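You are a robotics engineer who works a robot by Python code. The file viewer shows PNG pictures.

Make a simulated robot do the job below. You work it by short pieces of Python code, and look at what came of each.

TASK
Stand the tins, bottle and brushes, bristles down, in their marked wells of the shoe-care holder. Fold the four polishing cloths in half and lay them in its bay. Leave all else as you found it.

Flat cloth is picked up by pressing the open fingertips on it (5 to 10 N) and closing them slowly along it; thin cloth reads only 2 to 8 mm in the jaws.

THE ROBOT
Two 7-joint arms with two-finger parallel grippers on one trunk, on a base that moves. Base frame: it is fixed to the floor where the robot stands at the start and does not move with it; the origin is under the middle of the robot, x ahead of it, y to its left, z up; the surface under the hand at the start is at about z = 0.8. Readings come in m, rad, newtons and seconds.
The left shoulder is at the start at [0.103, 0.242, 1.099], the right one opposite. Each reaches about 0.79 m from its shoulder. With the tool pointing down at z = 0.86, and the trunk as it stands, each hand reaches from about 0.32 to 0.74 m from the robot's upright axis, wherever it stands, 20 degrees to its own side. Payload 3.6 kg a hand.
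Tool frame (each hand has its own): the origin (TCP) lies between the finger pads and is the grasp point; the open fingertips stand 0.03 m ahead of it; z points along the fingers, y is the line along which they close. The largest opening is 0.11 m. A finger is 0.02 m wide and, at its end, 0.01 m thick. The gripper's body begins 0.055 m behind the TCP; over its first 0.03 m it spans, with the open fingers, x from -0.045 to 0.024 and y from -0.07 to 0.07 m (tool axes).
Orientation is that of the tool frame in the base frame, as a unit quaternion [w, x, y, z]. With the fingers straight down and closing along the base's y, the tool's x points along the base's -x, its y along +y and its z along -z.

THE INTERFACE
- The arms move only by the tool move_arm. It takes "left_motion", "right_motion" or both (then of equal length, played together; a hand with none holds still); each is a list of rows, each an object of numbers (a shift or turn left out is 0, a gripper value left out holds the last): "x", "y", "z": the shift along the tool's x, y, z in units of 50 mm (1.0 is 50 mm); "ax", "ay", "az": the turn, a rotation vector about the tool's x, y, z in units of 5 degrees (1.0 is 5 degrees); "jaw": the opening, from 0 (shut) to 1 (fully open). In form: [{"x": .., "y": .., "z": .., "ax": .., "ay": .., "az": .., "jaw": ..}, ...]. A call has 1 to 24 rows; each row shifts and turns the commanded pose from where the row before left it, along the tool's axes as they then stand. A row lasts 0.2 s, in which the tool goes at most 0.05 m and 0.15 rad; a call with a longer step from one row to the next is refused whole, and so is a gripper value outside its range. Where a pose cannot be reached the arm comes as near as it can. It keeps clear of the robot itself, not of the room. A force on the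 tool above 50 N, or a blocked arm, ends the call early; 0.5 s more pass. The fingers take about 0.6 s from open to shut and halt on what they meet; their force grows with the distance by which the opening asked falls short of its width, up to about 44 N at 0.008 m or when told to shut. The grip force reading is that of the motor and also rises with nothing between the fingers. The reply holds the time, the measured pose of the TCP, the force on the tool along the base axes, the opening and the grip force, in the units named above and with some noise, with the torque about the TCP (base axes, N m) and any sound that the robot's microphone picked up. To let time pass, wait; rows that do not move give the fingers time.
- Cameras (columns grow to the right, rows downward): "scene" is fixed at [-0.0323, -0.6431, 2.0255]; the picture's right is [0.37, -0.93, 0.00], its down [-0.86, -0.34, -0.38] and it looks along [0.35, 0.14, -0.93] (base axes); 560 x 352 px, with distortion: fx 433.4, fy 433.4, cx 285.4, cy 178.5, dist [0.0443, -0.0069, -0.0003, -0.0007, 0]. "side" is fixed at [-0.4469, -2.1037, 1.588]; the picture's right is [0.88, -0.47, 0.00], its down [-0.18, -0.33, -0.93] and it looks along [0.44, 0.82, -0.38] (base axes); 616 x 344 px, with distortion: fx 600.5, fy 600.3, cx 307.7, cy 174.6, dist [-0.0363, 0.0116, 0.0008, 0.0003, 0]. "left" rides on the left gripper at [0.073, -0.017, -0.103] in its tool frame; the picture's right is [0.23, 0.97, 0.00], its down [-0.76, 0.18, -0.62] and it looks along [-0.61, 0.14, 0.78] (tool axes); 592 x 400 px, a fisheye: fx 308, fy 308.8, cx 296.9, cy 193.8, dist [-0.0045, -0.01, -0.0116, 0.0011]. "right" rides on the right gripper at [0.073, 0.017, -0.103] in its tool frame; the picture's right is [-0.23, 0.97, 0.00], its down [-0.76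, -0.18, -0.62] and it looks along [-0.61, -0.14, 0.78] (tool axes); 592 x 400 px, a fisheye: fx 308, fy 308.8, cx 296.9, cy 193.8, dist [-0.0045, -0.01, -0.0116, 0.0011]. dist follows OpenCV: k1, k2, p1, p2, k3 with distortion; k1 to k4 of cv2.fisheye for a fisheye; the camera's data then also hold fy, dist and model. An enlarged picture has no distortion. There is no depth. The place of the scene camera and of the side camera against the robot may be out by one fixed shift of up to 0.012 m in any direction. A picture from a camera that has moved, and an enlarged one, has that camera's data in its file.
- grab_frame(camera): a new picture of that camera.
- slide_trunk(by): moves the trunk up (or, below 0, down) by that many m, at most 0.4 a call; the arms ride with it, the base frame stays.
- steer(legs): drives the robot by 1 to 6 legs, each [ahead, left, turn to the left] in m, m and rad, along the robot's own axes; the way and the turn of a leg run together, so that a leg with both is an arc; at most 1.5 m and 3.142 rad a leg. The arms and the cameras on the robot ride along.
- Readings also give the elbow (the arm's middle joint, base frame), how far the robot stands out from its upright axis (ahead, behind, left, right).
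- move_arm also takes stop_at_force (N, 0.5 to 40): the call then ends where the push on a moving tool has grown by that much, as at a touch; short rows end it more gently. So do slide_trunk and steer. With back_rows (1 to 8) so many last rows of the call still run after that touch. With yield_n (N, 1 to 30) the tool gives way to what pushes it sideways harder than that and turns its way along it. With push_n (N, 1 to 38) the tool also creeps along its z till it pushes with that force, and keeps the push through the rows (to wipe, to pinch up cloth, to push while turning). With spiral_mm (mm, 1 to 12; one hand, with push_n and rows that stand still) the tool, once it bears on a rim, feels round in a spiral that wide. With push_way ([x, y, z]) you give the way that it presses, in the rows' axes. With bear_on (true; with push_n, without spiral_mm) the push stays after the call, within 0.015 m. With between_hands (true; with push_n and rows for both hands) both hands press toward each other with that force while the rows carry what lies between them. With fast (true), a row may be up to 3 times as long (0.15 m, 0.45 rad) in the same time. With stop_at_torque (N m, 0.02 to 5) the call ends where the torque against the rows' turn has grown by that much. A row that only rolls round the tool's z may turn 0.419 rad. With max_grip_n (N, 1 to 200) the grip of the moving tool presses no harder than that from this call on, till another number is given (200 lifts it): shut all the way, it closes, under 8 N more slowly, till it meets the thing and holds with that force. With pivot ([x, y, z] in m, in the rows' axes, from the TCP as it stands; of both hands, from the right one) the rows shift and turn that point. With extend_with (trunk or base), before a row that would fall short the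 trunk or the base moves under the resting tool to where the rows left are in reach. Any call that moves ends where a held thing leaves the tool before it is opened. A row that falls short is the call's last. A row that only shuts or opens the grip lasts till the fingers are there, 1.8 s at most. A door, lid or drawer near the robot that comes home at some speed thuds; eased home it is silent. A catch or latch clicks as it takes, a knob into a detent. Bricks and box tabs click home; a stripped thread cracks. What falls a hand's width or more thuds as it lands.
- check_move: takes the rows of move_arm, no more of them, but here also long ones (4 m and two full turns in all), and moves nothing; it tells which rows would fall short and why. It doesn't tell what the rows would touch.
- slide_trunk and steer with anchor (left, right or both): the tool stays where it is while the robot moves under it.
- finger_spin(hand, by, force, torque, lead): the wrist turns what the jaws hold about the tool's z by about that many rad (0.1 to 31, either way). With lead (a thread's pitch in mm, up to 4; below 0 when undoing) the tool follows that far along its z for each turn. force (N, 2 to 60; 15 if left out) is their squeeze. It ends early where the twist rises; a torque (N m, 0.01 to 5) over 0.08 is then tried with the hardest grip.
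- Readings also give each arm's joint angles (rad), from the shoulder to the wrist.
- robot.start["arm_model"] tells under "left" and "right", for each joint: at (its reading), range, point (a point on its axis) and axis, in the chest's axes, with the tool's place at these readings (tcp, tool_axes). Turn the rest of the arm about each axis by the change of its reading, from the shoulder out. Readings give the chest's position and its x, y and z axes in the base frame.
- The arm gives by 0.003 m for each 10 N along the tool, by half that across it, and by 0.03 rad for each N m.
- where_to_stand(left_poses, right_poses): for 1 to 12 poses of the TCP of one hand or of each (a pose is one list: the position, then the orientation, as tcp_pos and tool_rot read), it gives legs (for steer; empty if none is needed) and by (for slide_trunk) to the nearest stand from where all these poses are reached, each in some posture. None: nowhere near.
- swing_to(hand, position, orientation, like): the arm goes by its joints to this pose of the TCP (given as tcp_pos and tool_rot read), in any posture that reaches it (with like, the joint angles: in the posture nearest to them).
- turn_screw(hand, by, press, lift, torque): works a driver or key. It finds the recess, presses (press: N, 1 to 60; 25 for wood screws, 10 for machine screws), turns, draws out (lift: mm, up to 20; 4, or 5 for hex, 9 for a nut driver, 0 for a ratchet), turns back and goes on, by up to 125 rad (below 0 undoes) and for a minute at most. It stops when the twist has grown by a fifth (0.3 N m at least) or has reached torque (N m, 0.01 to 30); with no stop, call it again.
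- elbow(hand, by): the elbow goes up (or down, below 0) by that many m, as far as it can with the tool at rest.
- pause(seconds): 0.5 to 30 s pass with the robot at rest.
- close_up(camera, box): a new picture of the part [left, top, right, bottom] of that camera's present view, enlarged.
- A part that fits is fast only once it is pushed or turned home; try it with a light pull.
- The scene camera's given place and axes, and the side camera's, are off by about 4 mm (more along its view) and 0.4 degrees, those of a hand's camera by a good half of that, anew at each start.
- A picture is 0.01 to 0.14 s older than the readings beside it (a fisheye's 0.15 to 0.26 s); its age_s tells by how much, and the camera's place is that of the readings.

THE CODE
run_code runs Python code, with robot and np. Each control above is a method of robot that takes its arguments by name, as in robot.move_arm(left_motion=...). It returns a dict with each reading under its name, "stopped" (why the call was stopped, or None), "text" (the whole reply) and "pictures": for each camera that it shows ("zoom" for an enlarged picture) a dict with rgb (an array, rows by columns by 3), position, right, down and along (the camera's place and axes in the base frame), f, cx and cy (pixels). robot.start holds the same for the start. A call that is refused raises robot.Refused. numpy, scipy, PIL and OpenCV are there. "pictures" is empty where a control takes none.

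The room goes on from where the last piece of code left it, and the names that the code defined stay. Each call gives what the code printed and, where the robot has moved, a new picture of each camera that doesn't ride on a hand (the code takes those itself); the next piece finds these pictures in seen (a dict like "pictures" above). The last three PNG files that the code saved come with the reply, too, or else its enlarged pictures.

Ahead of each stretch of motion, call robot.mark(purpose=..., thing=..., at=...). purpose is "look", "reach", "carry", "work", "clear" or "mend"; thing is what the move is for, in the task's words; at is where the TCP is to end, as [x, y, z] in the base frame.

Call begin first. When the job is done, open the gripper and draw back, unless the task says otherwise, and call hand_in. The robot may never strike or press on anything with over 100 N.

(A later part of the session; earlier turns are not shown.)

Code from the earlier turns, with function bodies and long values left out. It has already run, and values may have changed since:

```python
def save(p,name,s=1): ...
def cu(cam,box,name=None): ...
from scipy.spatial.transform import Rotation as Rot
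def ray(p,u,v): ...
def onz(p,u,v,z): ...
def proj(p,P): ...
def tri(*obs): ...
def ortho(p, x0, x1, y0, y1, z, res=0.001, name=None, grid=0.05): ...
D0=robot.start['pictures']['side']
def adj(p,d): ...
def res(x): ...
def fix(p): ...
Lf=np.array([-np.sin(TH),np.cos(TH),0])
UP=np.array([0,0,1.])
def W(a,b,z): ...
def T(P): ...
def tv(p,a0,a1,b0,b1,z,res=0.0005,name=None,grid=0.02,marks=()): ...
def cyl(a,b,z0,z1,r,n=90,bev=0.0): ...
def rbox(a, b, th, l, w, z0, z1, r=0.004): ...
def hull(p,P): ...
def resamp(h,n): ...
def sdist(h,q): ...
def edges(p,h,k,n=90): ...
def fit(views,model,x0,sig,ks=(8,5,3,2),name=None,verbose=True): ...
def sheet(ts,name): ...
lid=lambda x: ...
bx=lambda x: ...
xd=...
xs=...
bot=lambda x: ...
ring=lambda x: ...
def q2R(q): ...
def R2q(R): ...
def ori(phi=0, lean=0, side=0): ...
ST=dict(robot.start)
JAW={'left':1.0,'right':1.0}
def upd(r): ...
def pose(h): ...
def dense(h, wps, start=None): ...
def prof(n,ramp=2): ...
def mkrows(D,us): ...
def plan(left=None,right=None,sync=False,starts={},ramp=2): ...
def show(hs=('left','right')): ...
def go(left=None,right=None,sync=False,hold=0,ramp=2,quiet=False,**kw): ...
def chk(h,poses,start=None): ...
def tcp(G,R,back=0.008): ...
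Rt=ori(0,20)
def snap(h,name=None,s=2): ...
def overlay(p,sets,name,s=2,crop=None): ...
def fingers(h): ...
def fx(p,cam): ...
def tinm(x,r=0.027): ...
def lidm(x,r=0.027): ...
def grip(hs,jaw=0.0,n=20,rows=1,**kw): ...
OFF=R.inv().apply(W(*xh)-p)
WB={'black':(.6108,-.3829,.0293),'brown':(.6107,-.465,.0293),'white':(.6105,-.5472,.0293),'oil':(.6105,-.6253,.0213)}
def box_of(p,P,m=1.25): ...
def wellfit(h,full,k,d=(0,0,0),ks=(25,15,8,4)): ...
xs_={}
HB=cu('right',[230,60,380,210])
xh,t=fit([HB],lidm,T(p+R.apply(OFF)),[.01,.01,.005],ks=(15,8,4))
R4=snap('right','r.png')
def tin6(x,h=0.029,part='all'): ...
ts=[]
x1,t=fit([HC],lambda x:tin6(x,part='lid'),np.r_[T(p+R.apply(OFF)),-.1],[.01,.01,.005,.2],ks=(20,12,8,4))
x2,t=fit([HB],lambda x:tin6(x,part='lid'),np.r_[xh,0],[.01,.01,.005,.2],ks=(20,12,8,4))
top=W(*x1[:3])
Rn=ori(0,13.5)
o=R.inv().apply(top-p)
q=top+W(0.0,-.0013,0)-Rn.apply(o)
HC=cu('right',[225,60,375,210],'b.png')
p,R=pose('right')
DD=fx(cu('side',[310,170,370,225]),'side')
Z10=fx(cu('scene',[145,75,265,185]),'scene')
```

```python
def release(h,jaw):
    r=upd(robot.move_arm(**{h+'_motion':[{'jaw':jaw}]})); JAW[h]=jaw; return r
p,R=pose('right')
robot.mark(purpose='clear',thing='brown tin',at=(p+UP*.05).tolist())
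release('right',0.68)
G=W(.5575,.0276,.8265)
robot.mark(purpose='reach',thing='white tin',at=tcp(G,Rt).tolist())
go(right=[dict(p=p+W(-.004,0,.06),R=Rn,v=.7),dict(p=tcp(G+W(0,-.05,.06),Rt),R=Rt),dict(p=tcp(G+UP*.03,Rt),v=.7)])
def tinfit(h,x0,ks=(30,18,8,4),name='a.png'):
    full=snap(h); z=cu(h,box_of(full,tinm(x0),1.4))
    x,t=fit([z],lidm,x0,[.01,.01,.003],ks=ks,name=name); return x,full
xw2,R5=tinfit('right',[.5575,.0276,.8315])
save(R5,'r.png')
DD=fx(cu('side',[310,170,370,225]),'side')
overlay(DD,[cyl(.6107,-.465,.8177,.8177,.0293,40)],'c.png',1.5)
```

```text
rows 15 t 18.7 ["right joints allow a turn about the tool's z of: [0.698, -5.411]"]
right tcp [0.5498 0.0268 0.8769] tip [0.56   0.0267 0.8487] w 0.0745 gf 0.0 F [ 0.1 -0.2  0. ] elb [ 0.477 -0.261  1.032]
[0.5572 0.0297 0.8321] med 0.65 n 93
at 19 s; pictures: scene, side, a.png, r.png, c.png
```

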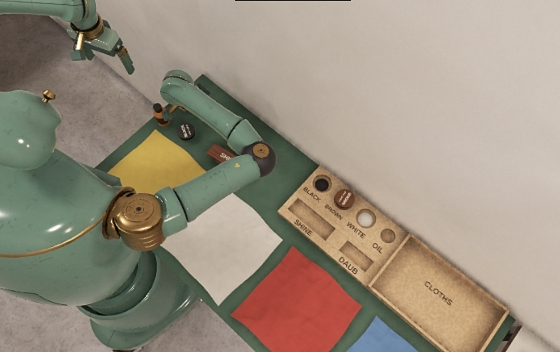

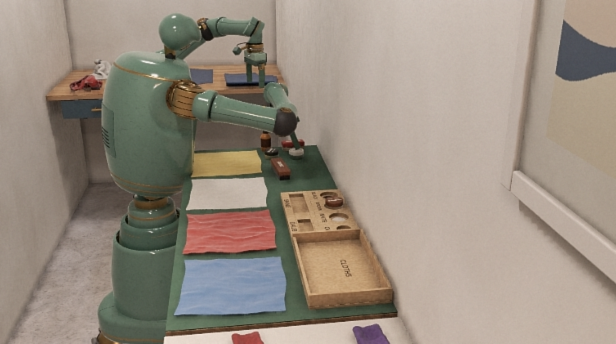

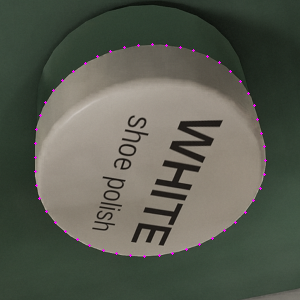

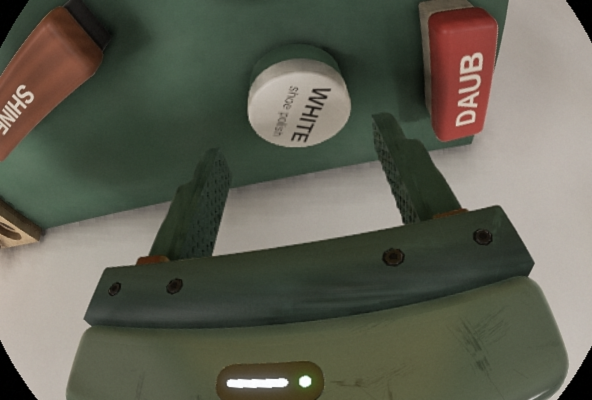

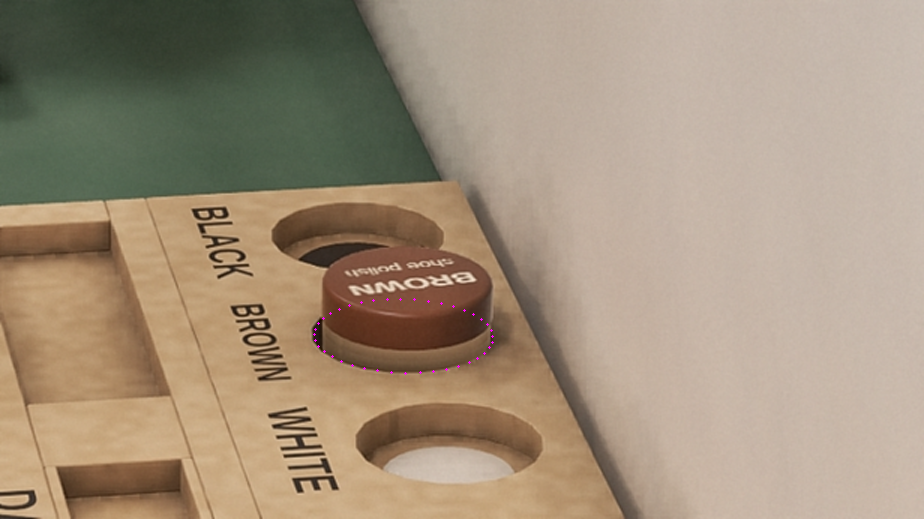

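```python
Z11=fx(cu('scene',[305,165,405,255]),'scene')
xx,t=fit([DD,Z11],lambda x:tin6(x,part='lid'),[.6115,-.465,.839,0],[.005,.005,.005,.1],name='b.png')
G=W(xw2[0],xw2[1],xw2[2]-.0052)
robot.mark(purpose='reach',thing='white tin',at=tcp(G,Rt).tolist())
go(right=[dict(p=tcp(G,Rt),R=Rt,v=.4)])
grip('right',n=22)
def held(h,x0):
    z=cu(h,[225,55,385,215]); x,t=fit([z],lidm,x0,[.01,.01,.002],ks=(15,8,4)); return x
xh=held('right',xw2); p,R=pose('right'); OFF=R.inv().apply(W(*xh)-p); print(OFF)
if 0.045<ST['right_grip_width']<0.06:
    tgt=W(.6105-.004,-.5472-.003,.819+.029+.018)-Rt.apply(OFF)
    robot.mark(purpose='carry',thing='white tin',at=(tgt-UP*.028).tolist())
    go(right=[dict(p=p+W(0,0,.075),R=Rt,v=.7),dict(p=tgt+W(0,.03,.04),r=.03),dict(p=tgt,v=.7)])
    R3=snap('right','r.png')
```

```text
[ 0.612  -0.4642  0.8374 -0.0315] med 0.57 n 139
rows 3 t 19.8 ["right joints allow a turn about the tool's z of: [0.698, -5.236]"]
right tcp [0.5502 0.0299 0.8475] tip [0.5603 0.0299 0.8193] w 0.0745 gf 0.1 F [-0.1 -0.  -0.1] elb [ 0.472 -0.259  1.009]
t 21.1 None
right tcp [0.5494 0.0298 0.8483] tip [0.5597 0.03   0.8201] w 0.0537 gf 21.0 F [ 1.2 -0.   1.9] elb [ 0.472 -0.26   1.009]
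[0.5564 0.0297 0.8318] med 0.73 n 92
[-0.0009 -0.0002  0.0179]
rows 17 t 25.4 ["right joints allow a turn about the tool's z of: [2.793, -3.142]"]
right tcp [ 0.6014 -0.5484  0.8848] tip [ 0.6116 -0.5485  0.8566] w 0.0537 gf 20.4 F [ 0.  -0.1 -0.7] elb [ 0.257 -0.495  1.12 ]
at 25 s; pictures: scene, side, b.png, r.png
```

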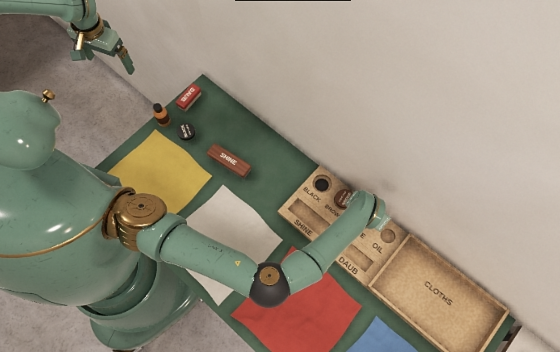

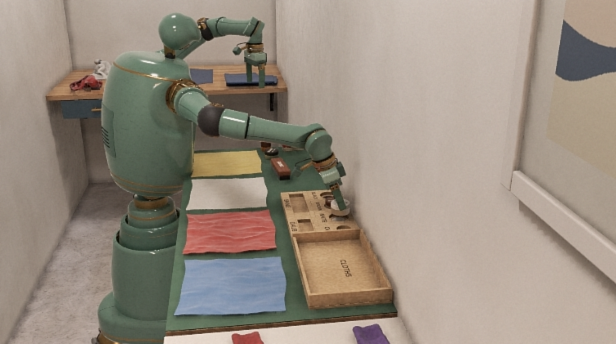

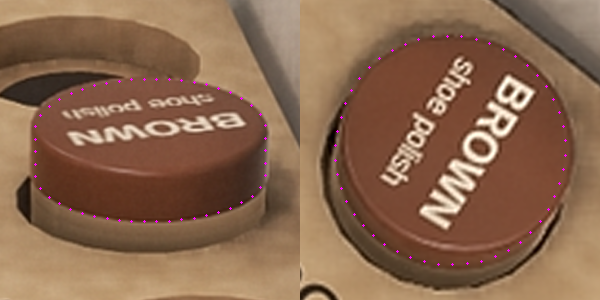

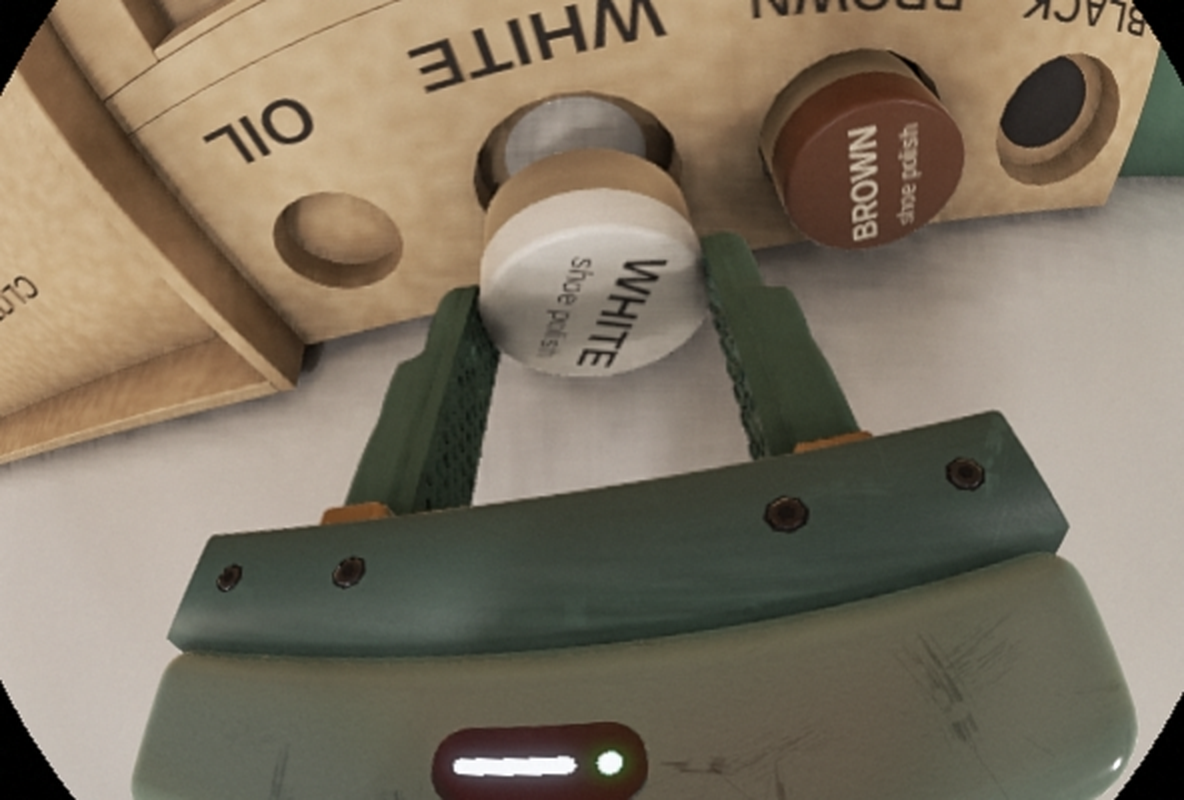

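```python
def align_tin(k,full):
    ts=[]
    xw_,t=wellfit('right',full,k,(-.003,-.003,.0015),ks=(20,12,8,4));ts.append(t)
    p,R=pose('right'); z=cu('right',[225,55,385,215])
    xt,t=fit([z],lambda x:tin6(x,part='lid'),np.r_[T(p+R.apply(OFF)),0],[.01,.01,.003,.1],ks=(15,8,4));ts.append(t)
    db=xw_[1]-xt[1]; a,b,r=WB[k]
    D=fx(cu('side',box_of(fix(D0),cyl(a,b,.8177,.87,r),1.5)),'side')
    xs1,t=fit([D],lambda x:cyl(x[0],b,x[1],x[1],r),[a,.8177],[.003,.003],ks=(4,3,2));ts.append(t)
    xs2,t=fit([D],lambda x:tin6([x[0],b-db,x[1],xt[3]],part='lid'),[a,xt[2]-.002],[.005,.005],ks=(14,8,4,2));ts.append(t)
    sheet([np.hstack(ts)],'a.png'); overlay(D,[cyl(a,b,.8177,.8177,r,40)],'b.png',1.5)
    print('hand da',xw_[0]-xt[0],'db',db,'| side da',xs1[0]-xs2[0],'gap',xs2[1]-.030-xs1[1],'tilt',np.degrees(xt[3]))
    return xs1[0]-xs2[0],db
da,db=align_tin('white',R3)
```

```text
white [ 0.607  -0.5498  0.8194] med 0.76 n 62
   d [-0.0035 -0.0026  0.0017]
[ 0.608  -0.5484  0.8684  0.0085] med 1.11 n 91
[0.6098 0.8179] med 0.31 n 65
[0.6133 0.8646] med 0.51 n 68
hand da -0.0010213609640470356 db -0.001401476200460272 | side da -0.0035194425382142347 gap 0.01673846980911209 tilt 0.48715623171822425
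at 25 s; pictures: a.png, b.png
```

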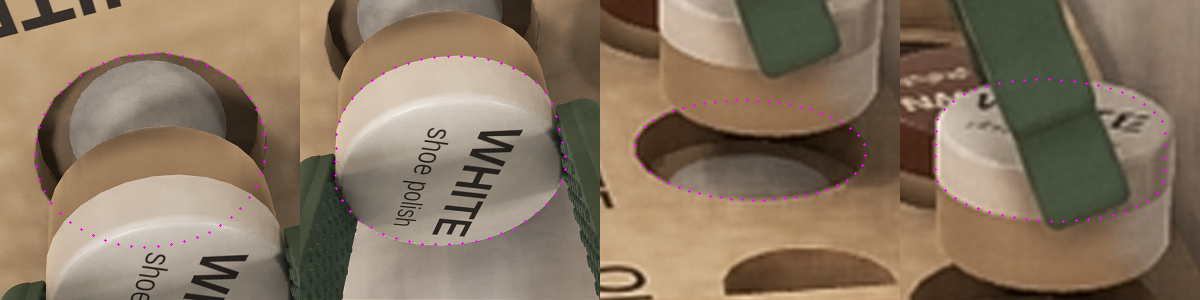

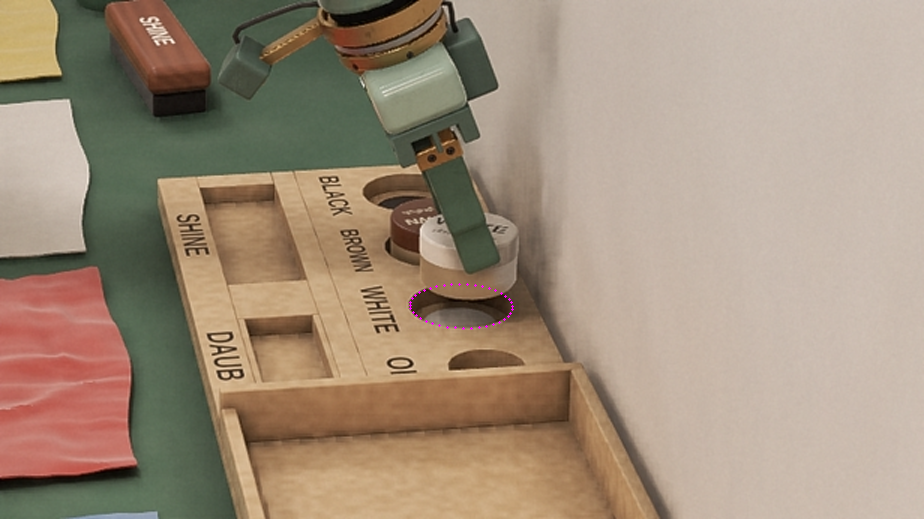

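```python
p,R=pose('right'); d=W(-.0033,-.0014,0)
robot.mark(purpose='carry',thing='white tin',at=(p+d-UP*.028).tolist())
go(right=[dict(p=p+d-UP*.009,R=Rt,v=.3,r=.003),dict(p=p+d-UP*.033,v=.25)],stop_at_force=5)
print('dz',pose('right')[0][2]-p[2])
DD=fx(cu('side',[315,180,375,235]),'side')
overlay(DD,[cyl(.6105,-.5472,.8177,.8177,.0293,40)],'c.png',1.5)
```

```text
STOPPED stopped in row 5 (right hand): the force on the tool changed by as much as was asked; the commanded pose now lies on the row's line, as far along as the tool got
rows 5 t 27.4 ["right joints allow a turn about the tool's z of: [2.793, -3.142]", "stopped in row 5 (right hand): the force on the tool changed by as much as was asked; the commanded pose now lies on the row's line, as far along as the tool got"]
right tcp [ 0.598  -0.5491  0.8587] tip [ 0.6083 -0.5491  0.8305] w 0.0537 gf 20.9 F [ 0.1  0.7 -0.5] elb [ 0.26  -0.495  1.117]
dz -0.026100000000000012
at 27 s; pictures: scene, side, c.png
```

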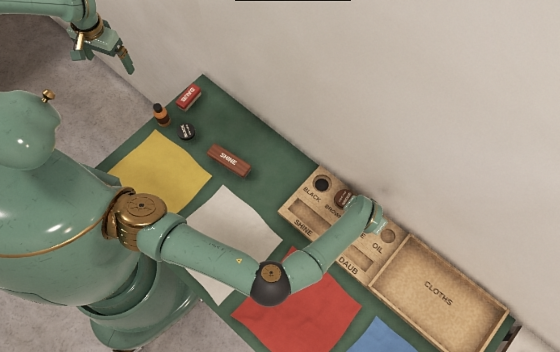

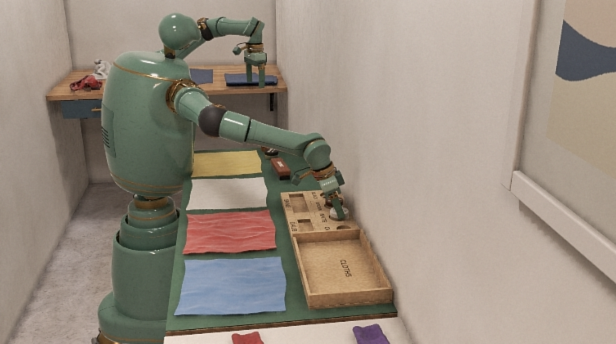

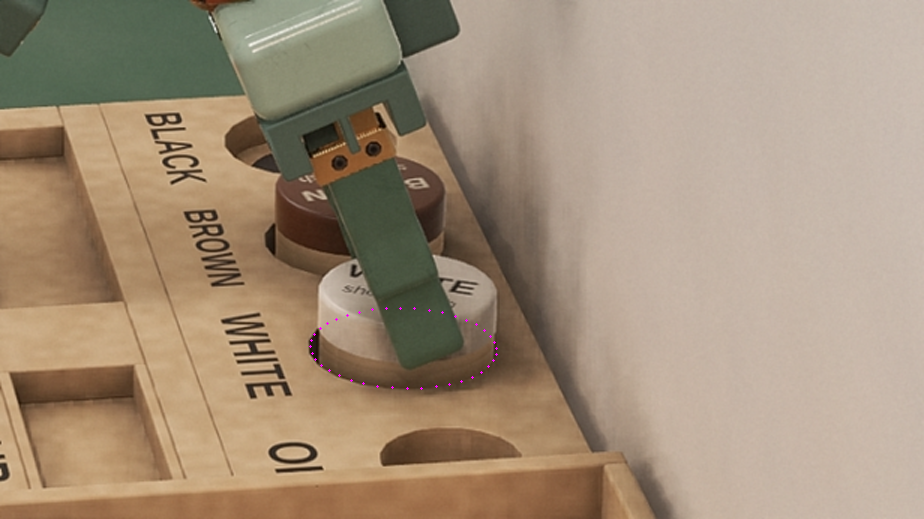

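```python
p,R=pose('right')
robot.mark(purpose='clear',thing='white tin',at=(p+UP*.05).tolist())
release('right',0.64)
G=W(.463,.041,.8265)
robot.mark(purpose='reach',thing='black tin',at=tcp(G,Rt).tolist())
go(right=[dict(p=p+W(-.003,0,.065),R=Rt,v=.7),dict(p=tcp(G+W(0.01,-.05,.06),Rt),R=Rt,jaw=.68),dict(p=tcp(G+UP*.03,Rt),v=.7)],
   left=[dict(p=W(.46,.35,1.04),R=ori(6.7),jaw=0.6)])
xk,R5=tinfit('right',[.463,.041,.832])
save(R5,'r.png')
```

```text
rows 17 t 32.6 ["left joints allow a turn about the tool's z of: [5.061, -2.094]", "right joints allow a turn about the tool's z of: [0.175, -5.934]"]
left tcp [0.4597 0.3501 1.0401] tip [0.4597 0.35   1.0101] w 0.067 gf 0.0 F [-0.1 -0.   0.2] elb [0.212 0.493 1.18 ]
right tcp [0.456  0.0406 0.8765] tip [0.4663 0.0405 0.8483] w 0.0738 gf 0.0 F [0.4 0.1 0. ] elb [ 0.479 -0.233  1.021]
[0.463  0.0422 0.8322] med 0.71 n 93
at 33 s; pictures: scene, side, a.png, r.png
```

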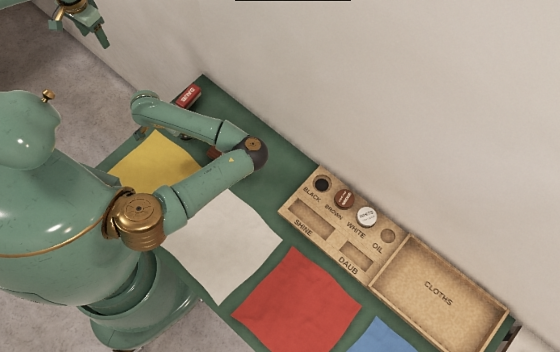

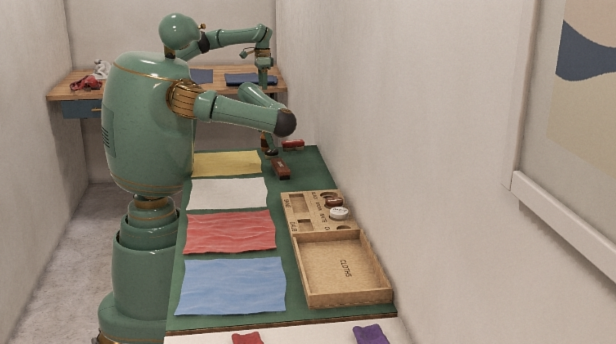

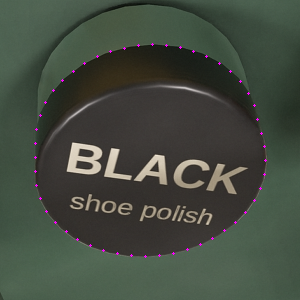

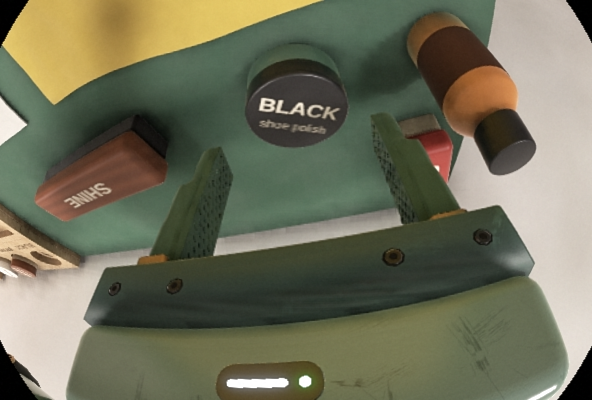

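```python
bot2=lambda x:np.vstack([cyl(x[0],x[1],x[2]-.091,x[2]-.027,.0185),cyl(x[0],x[1],x[2]-0.015,x[2],.0115)])
zb=cu('right',[395,0,560,190]); xo2,t=fit([zb],bot2,[.4484,.132,.892],[.005,.005,.003],ks=(20,12,8,4),name='c.png')
G=W(xk[0],xk[1],xk[2]-.0052)
robot.mark(purpose='reach',thing='black tin',at=tcp(G,Rt).tolist())
go(right=[dict(p=tcp(G,Rt),R=Rt,v=.4)])
grip('right',n=22)
xh=held('right',xk); p,R=pose('right'); OFF=R.inv().apply(W(*xh)-p); print(OFF)
if 0.045<ST['right_grip_width']<0.06:
    tgt=W(.6108-.006,-.3829-.0035,.819+.029+.018)-Rt.apply(OFF)
    robot.mark(purpose='carry',thing='black tin',at=(tgt-UP*.028).tolist())
    go(right=[dict(p=p+W(0,-.005,.075),R=Rt,v=.7,r=.035),dict(p=tgt+W(0,.03,.035),r=.03),dict(p=tgt,v=.7)])
    R3=snap('right')
    da,db=align_tin('black',R3)
```

```text
[0.4511 0.1314 0.8885] med 0.81 n 59
rows 3 t 33.5 ["right joints allow a turn about the tool's z of: [0.175, -5.934]"]
right tcp [0.4557 0.0419 0.8476] tip [0.4658 0.042  0.8194] w 0.0738 gf 0.1 F [ 0.1 -0.1  0.4] elb [ 0.471 -0.235  0.996]
t 35.0 None
right tcp [0.4555 0.0419 0.8476] tip [0.4657 0.042  0.8194] w 0.0537 gf 21.3 F [-0.4  0.4  2.1] elb [ 0.469 -0.235  0.992]
[0.4631 0.0421 0.8315] med 0.73 n 90
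[-0.0017  0.0001  0.0177]
rows 14 t 38.8 ["right joints allow a turn about the tool's z of: [2.094, -3.84]"]
right tcp [ 0.5966 -0.3856  0.8824] tip [ 0.6069 -0.3856  0.8542] w 0.0537 gf 21.2 F [ 0.1 -0.1 -0.7] elb [ 0.269 -0.492  1.124]
black [ 0.6083 -0.3856  0.8182] med 0.88 n 58
   d [-0.0025 -0.0027  0.0005]
[ 0.6042 -0.3853  0.8665  0.0056] med 0.7 n 92
[0.61   0.8186] med 0.47 n 71
[0.608  0.8638] med 0.37 n 78
hand da 0.004152724214102399 db -0.00020508497870747044 | side da 0.0019809733586548806 gap 0.01516260858300078 tilt 0.32131996445280253
at 39 s; pictures: scene, side, c.png, a.png, b.png
```

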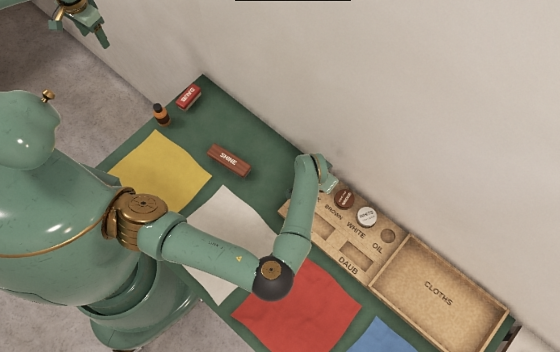

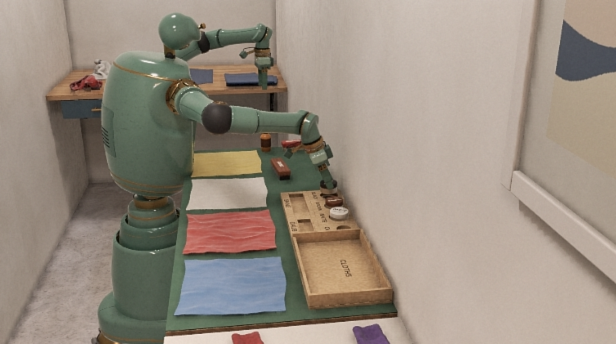

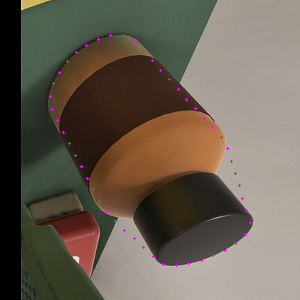

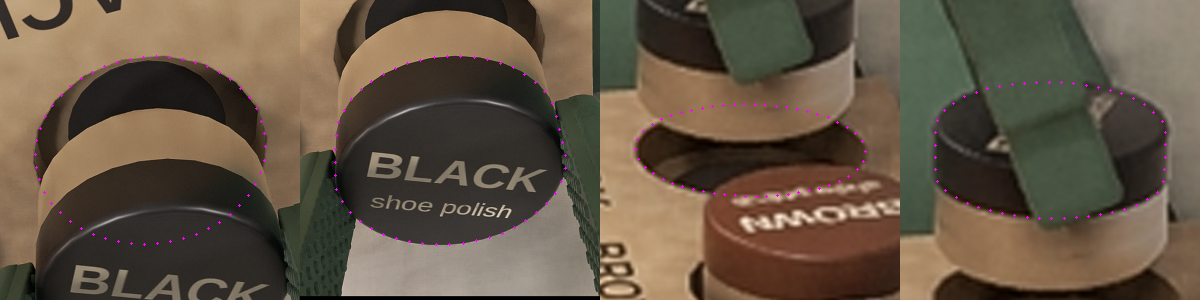

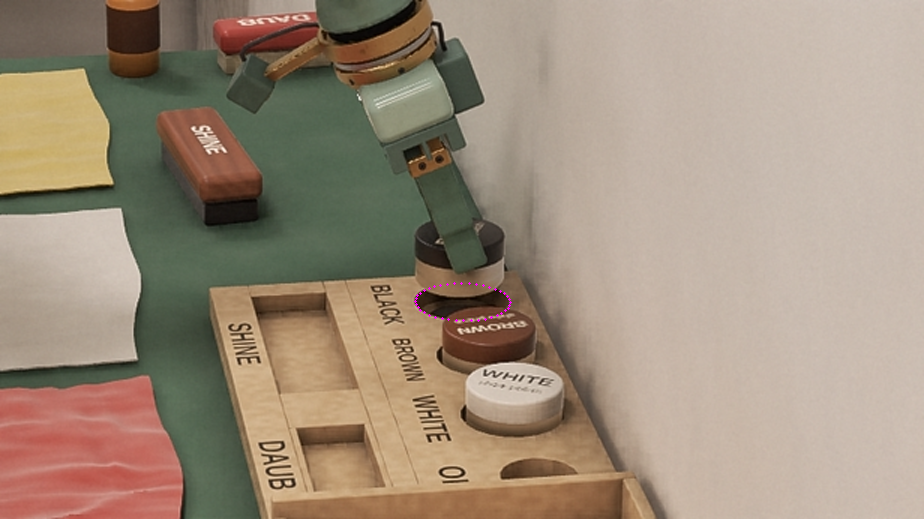

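```python
p,R=pose('right'); d=W(.0015,0,0)
robot.mark(purpose='carry',thing='black tin',at=(p+d-UP*.025).tolist())
go(right=[dict(p=p+d-UP*.008,R=Rt,v=.3,r=.003),dict(p=p+d-UP*.031,v=.25)],stop_at_force=5)
print('dz',pose('right')[0][2]-p[2])
DD=fx(cu('side',[305,165,365,220]),'side')
overlay(DD,[cyl(.6108,-.3829,.8177,.8177,.0293,40)],'c.png',1.5)
Rb=Rot.from_rotvec(UP*np.radians(25))*Rt
G=W(.450,.132,.85)
chk('right',[(p+UP*.1,Rt),(tcp(G+UP*.07,Rb),Rb),(tcp(G,Rb),Rb)])
```

```text
STOPPED stopped in row 5 (right hand): the force on the tool changed by as much as was asked; the commanded pose now lies on the row's line, as far along as the tool got
rows 5 t 40.9 ["right joints allow a turn about the tool's z of: [2.094, -3.84]", "stopped in row 5 (right hand): the force on the tool changed by as much as was asked; the commanded pose now lies on the row's line, as far along as the tool got"]
right tcp [ 0.5982 -0.3858  0.8568] tip [ 0.6084 -0.3858  0.8286] w 0.0537 gf 21.0 F [-0.2 -0.1 -0.5] elb [ 0.275 -0.49   1.119]
dz -0.025599999999999956
every row is in reach
at 41 s; pictures: scene, side, c.png
```

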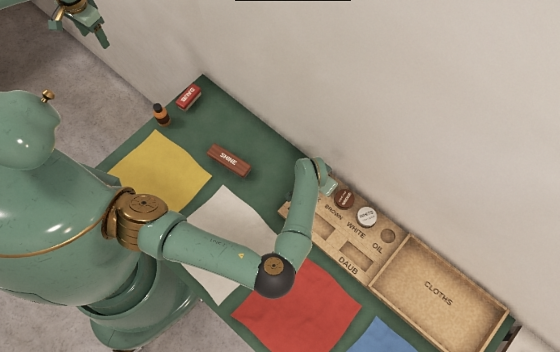

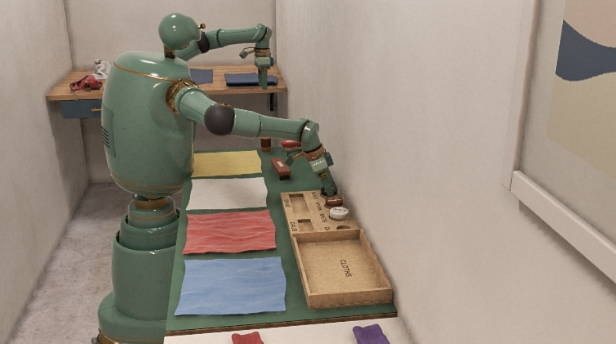

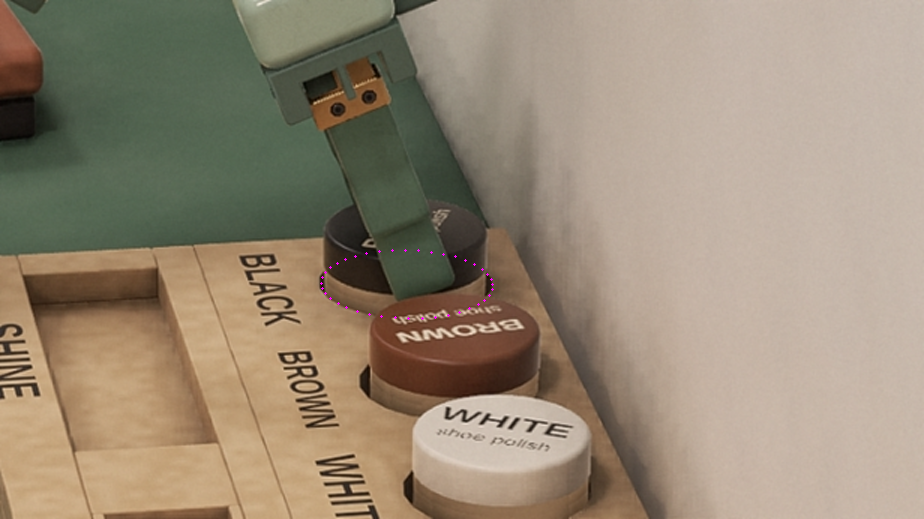

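```python
p,R=pose('right')
robot.mark(purpose='clear',thing='black tin',at=(p+UP*.05).tolist())
release('right',0.64)
G=W(.450,.132,.85)
robot.mark(purpose='reach',thing='oil bottle',at=tcp(G,Rb).tolist())
go(right=[dict(p=p+W(-.003,0,.07),R=Rt,v=.7),dict(p=tcp(G+W(0,-.04,.078),Rb),R=Rb,jaw=.58,r=.02),dict(p=tcp(G+UP*.068,Rb),v=.7)])
R6=snap('right','r.png')
zb=cu('right',box_of(R6,bot2([.45,.132,.89]),1.3))
overlay(zb,[cyl(.45,.132,.80,.865,.0185,30),cyl(.45,.132,.876,.89,.0115,30)],'b.png',1.5)
```

```text
rows 16 t 45.6 ["right joints allow a turn about the tool's z of: [0.698, -5.585]"]
right tcp [0.4419 0.1283 0.9374] tip [0.4512 0.1324 0.9092] w 0.0646 gf 0.0 F [0.  0.2 0.1] elb [ 0.486 -0.161  1.053]
at 46 s; pictures: scene, side, r.png, b.png
```

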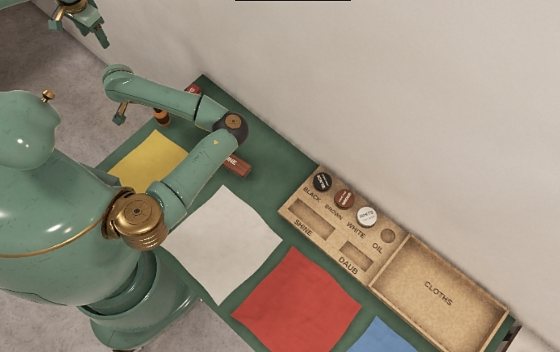

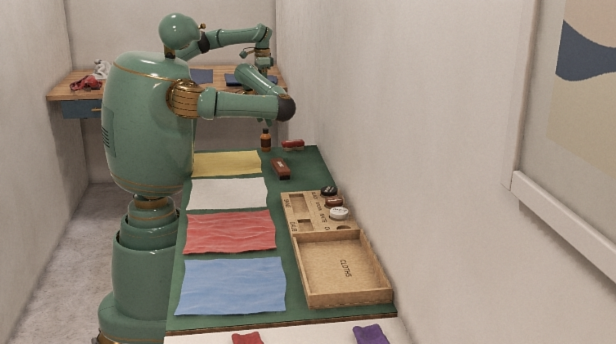

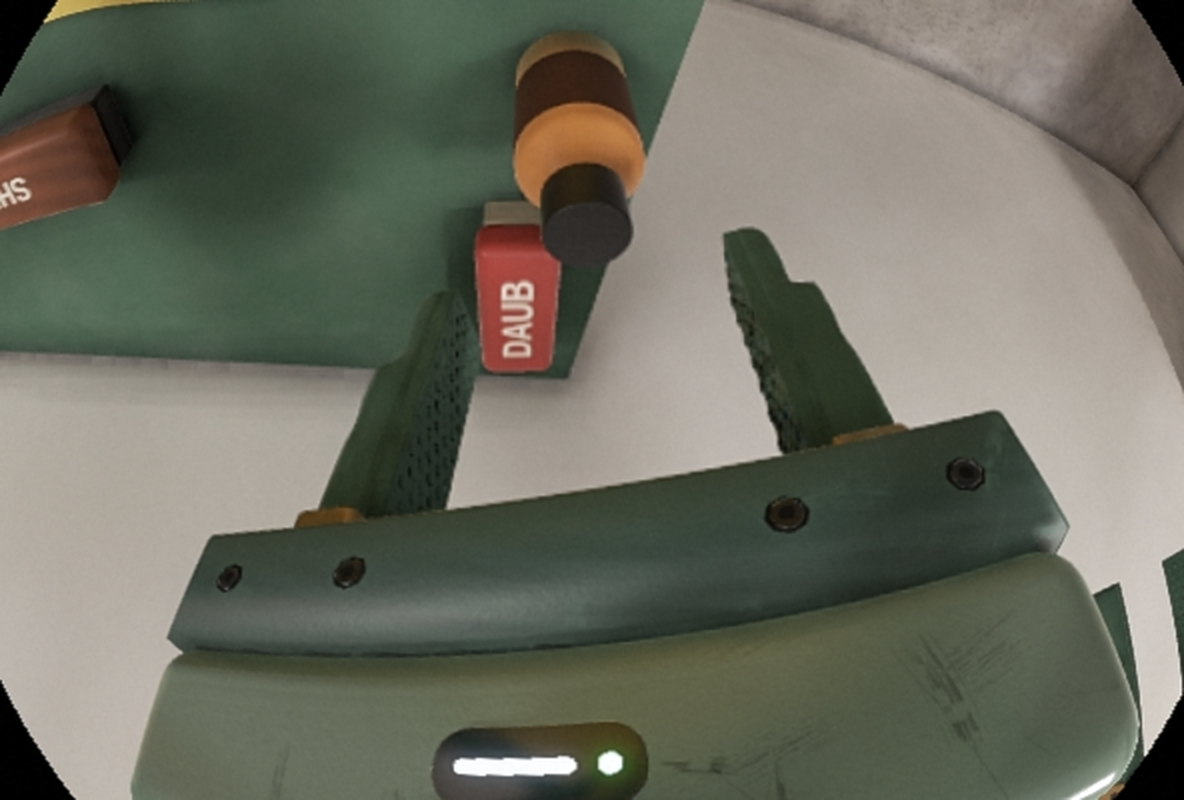

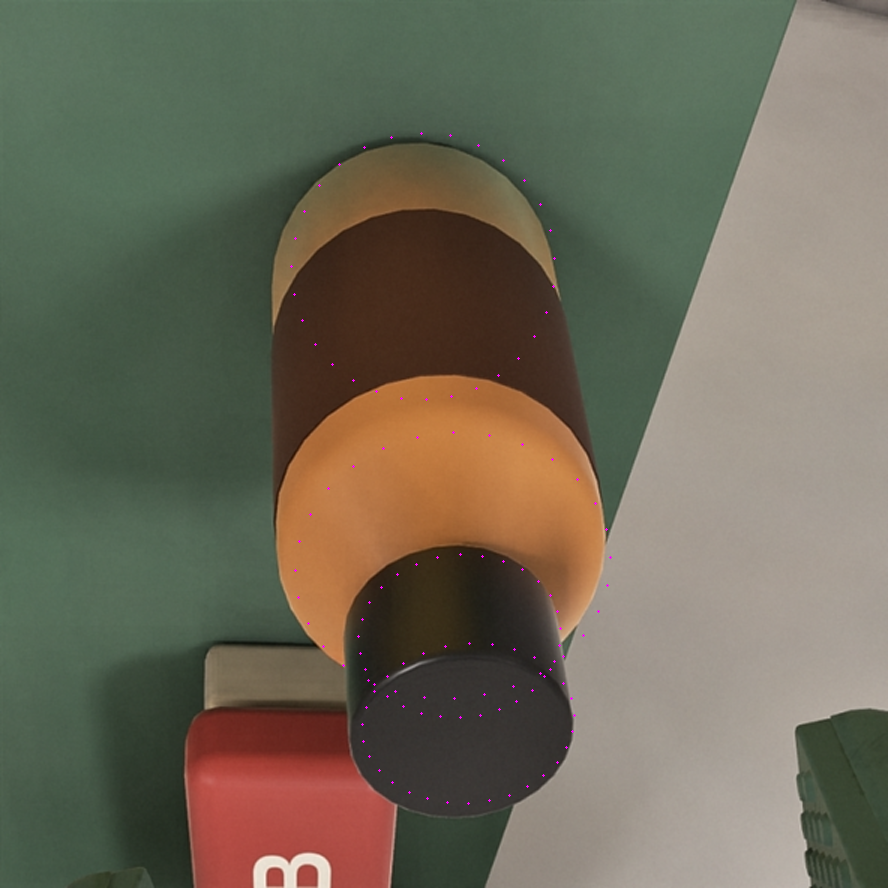

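```python
body=lambda x:cyl(x[0],x[1],x[2],x[2]+.061,x[3])
xo3,t=fit([zb],body,[.4505,.131,.802,.0193],[.003,.003,.002,.001],ks=(12,8,4),name='c.png')
G=W(xo3[0],xo3[1],.847)
robot.mark(purpose='reach',thing='oil bottle',at=tcp(G,Rb).tolist())
go(right=[dict(p=tcp(G,Rb),R=Rb,v=.55)])
grip('right',n=15)
p,R=pose('right'); OFF=R.inv().apply(W(xo3[0],xo3[1],xo3[2])-p); OFF[1]=0; print('foot in tool',OFF)
zh=cu('right',[215,25,395,205],'a.png')
if 0.03<ST['right_grip_width']<0.045:
    tgt=W(.6105-.0055,-.6253-.0025,.820+.022)-Rt.apply(OFF)
    robot.mark(purpose='carry',thing='oil bottle',at=(tgt-UP*.032).tolist())
    go(right=[dict(p=p+W(0,-.005,.085),R=Rb,v=.7,r=.035),dict(p=tgt+W(-.01,.02,.04),R=Rt,r=.025),dict(p=tgt,v=.6)])
    R3=snap('right','r.png')
    D=fx(cu('side',[318,185,378,240]),'side'); overlay(D,[cyl(.6105,-.6253,.8177,.8177,.0213,40)],'b.png',2)
```

```text
[0.4584 0.1329 0.79   0.0211] med 1.03 n 83
rows 5 t 47.0 ["right joints allow a turn about the tool's z of: [0.698, -5.236]"]
right tcp [0.4517 0.1295 0.867 ] tip [0.4611 0.1338 0.8388] w 0.0646 gf 0.2 F [0.1 0.1 0. ] elb [ 0.469 -0.17   0.988]
t 49.4 None
right tcp [0.4526 0.1295 0.8672] tip [0.462  0.1339 0.839 ] w 0.0384 gf 12.4 F [ 0.1 -0.1  0. ] elb [ 0.468 -0.171  0.984]
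foot in tool [0.0204 0.     0.0748]
rows 22 t 54.4 ["right joints allow a turn about the tool's z of: [2.967, -2.967]"]
right tcp [ 0.5984 -0.6288  0.9184] tip [ 0.6087 -0.6289  0.8902] w 0.0384 gf 12.0 F [ 0.1  0.  -0.8] elb [ 0.278 -0.49   1.114]
at 54 s; pictures: scene, side, a.png, r.png, b.png
```

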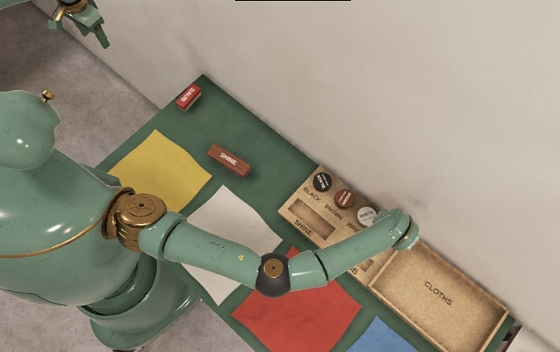

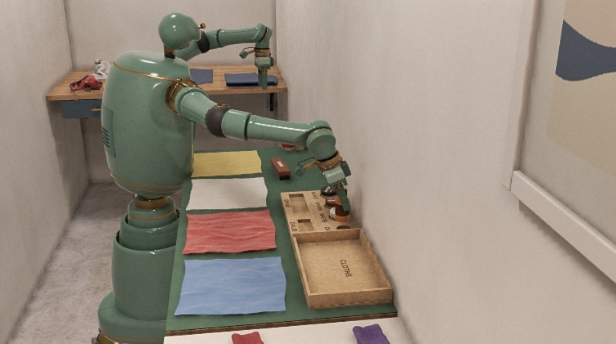

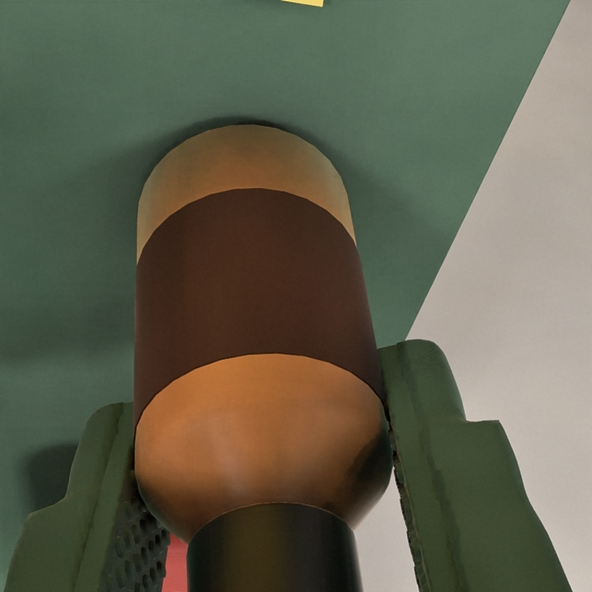

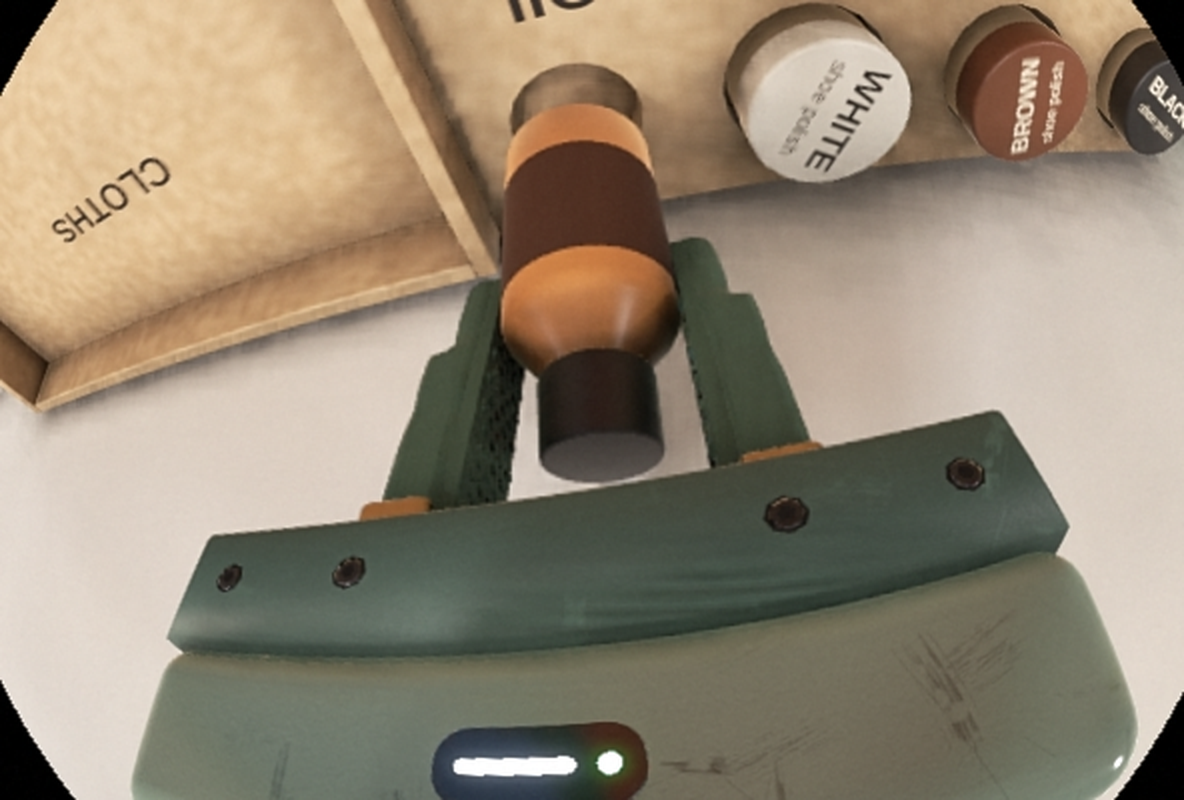

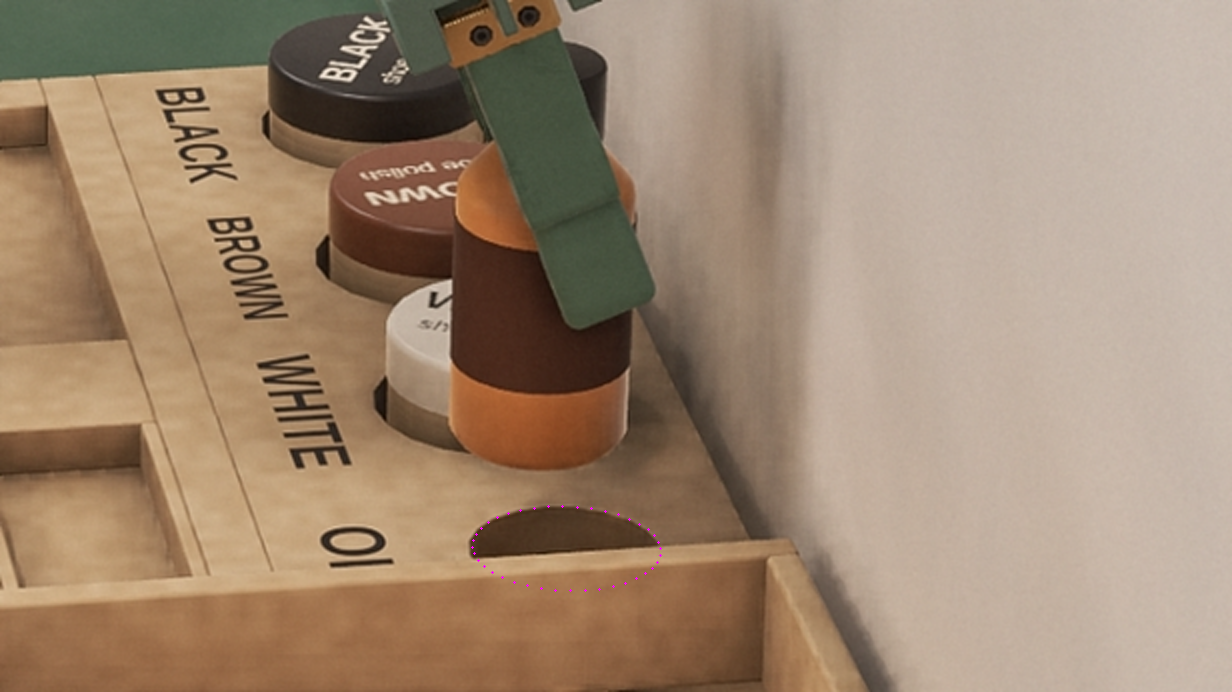

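```python
ts=[]
xw_,t=wellfit('right',R3,'oil',(-.003,-.0025,.002),ks=(12,8,4));ts.append(t)
zh2=cu('right',[215,25,395,205])
def bod(x,r=.0196): return Rot.from_rotvec(Lf*x[3]).apply(np.vstack([cyl(0,0,0,.061,r),cyl(0,0,.074,.074,.011)]))+W(*x[:3])
xt,t=fit([zh2],bod,[.598,-.628,.853,0],[.004,.003,.002,.02],ks=(20,12,8,4));ts.append(t)
db=xw_[1]-xt[1]
xs1,t=fit([D],lambda x:cyl(x[0],-.6253,x[1],x[1],.0213),[.61,.8177],[.003,.001],ks=(3,2));ts.append(t)
xs2,t=fit([D],lambda x:bod([x[0],-.6253-db,x[1],x[2]]),[.603,.849,0],[.005,.005,.03],ks=(12,8,4,2));ts.append(t)
sheet([np.hstack(ts)],'a.png')
print('hand da',xw_[0]-xt[0],'db',db,'side da',xs1[0]-xs2[0],'gap',xs2[1]-xs1[1])
# plain pixel check
print([T(onz(D,u/2,v/2,z)) for u,v,z in((538,425,.848),(565,548,.8177))])
```

```text
oil [ 0.6153 -0.6285  0.8029] med 1.68 n 46
   d [ 0.0048 -0.0032 -0.0148]
[ 0.5988 -0.6286  0.8523 -0.0088] med 0.55 n 79
[0.6098 0.8176] med 0.34 n 58
[ 0.6034  0.8474 -0.0041] med 0.64 n 65
hand da 0.016511061503393876 db 0.00013431374309380573 side da 0.006447304920768948 gap 0.029830621278966074
[array([ 0.6039, -0.6236,  0.848 ]), array([ 0.6104, -0.6257,  0.8177])]
at 54 s; pictures: a.png
```

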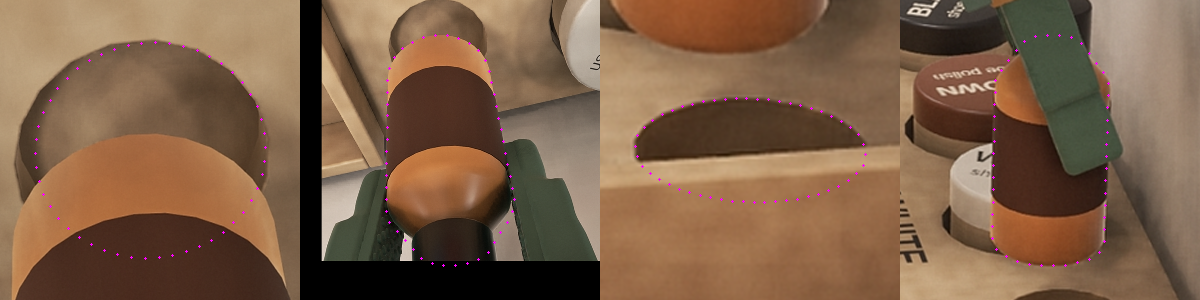

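```python
zw=cu('right',[240,10,340,110])
xw_,t=fit([zw],lambda x:cyl(x[0],x[1],.8205,.8205,.0213),[.6055,-.6295],[.004,.004],ks=(20,12,8,4))
overlay(zw,[cyl(xw_[0],xw_[1],.8205,.8205,.0213,60),cyl(xt[0],xt[1],xt[2],xt[2],.0196,60),cyl(xw_[0],xt[1],.8205,.8205,.0196,30)],'a.png',2)
print('db',xw_[1]-xt[1],'da',xw_[0]-xt[0])
```

```text
[ 0.6053 -0.6286] med 0.88 n 58
db 2.881866046144932e-05 da 0.006516608971210314
at 54 s; pictures: a.png
```

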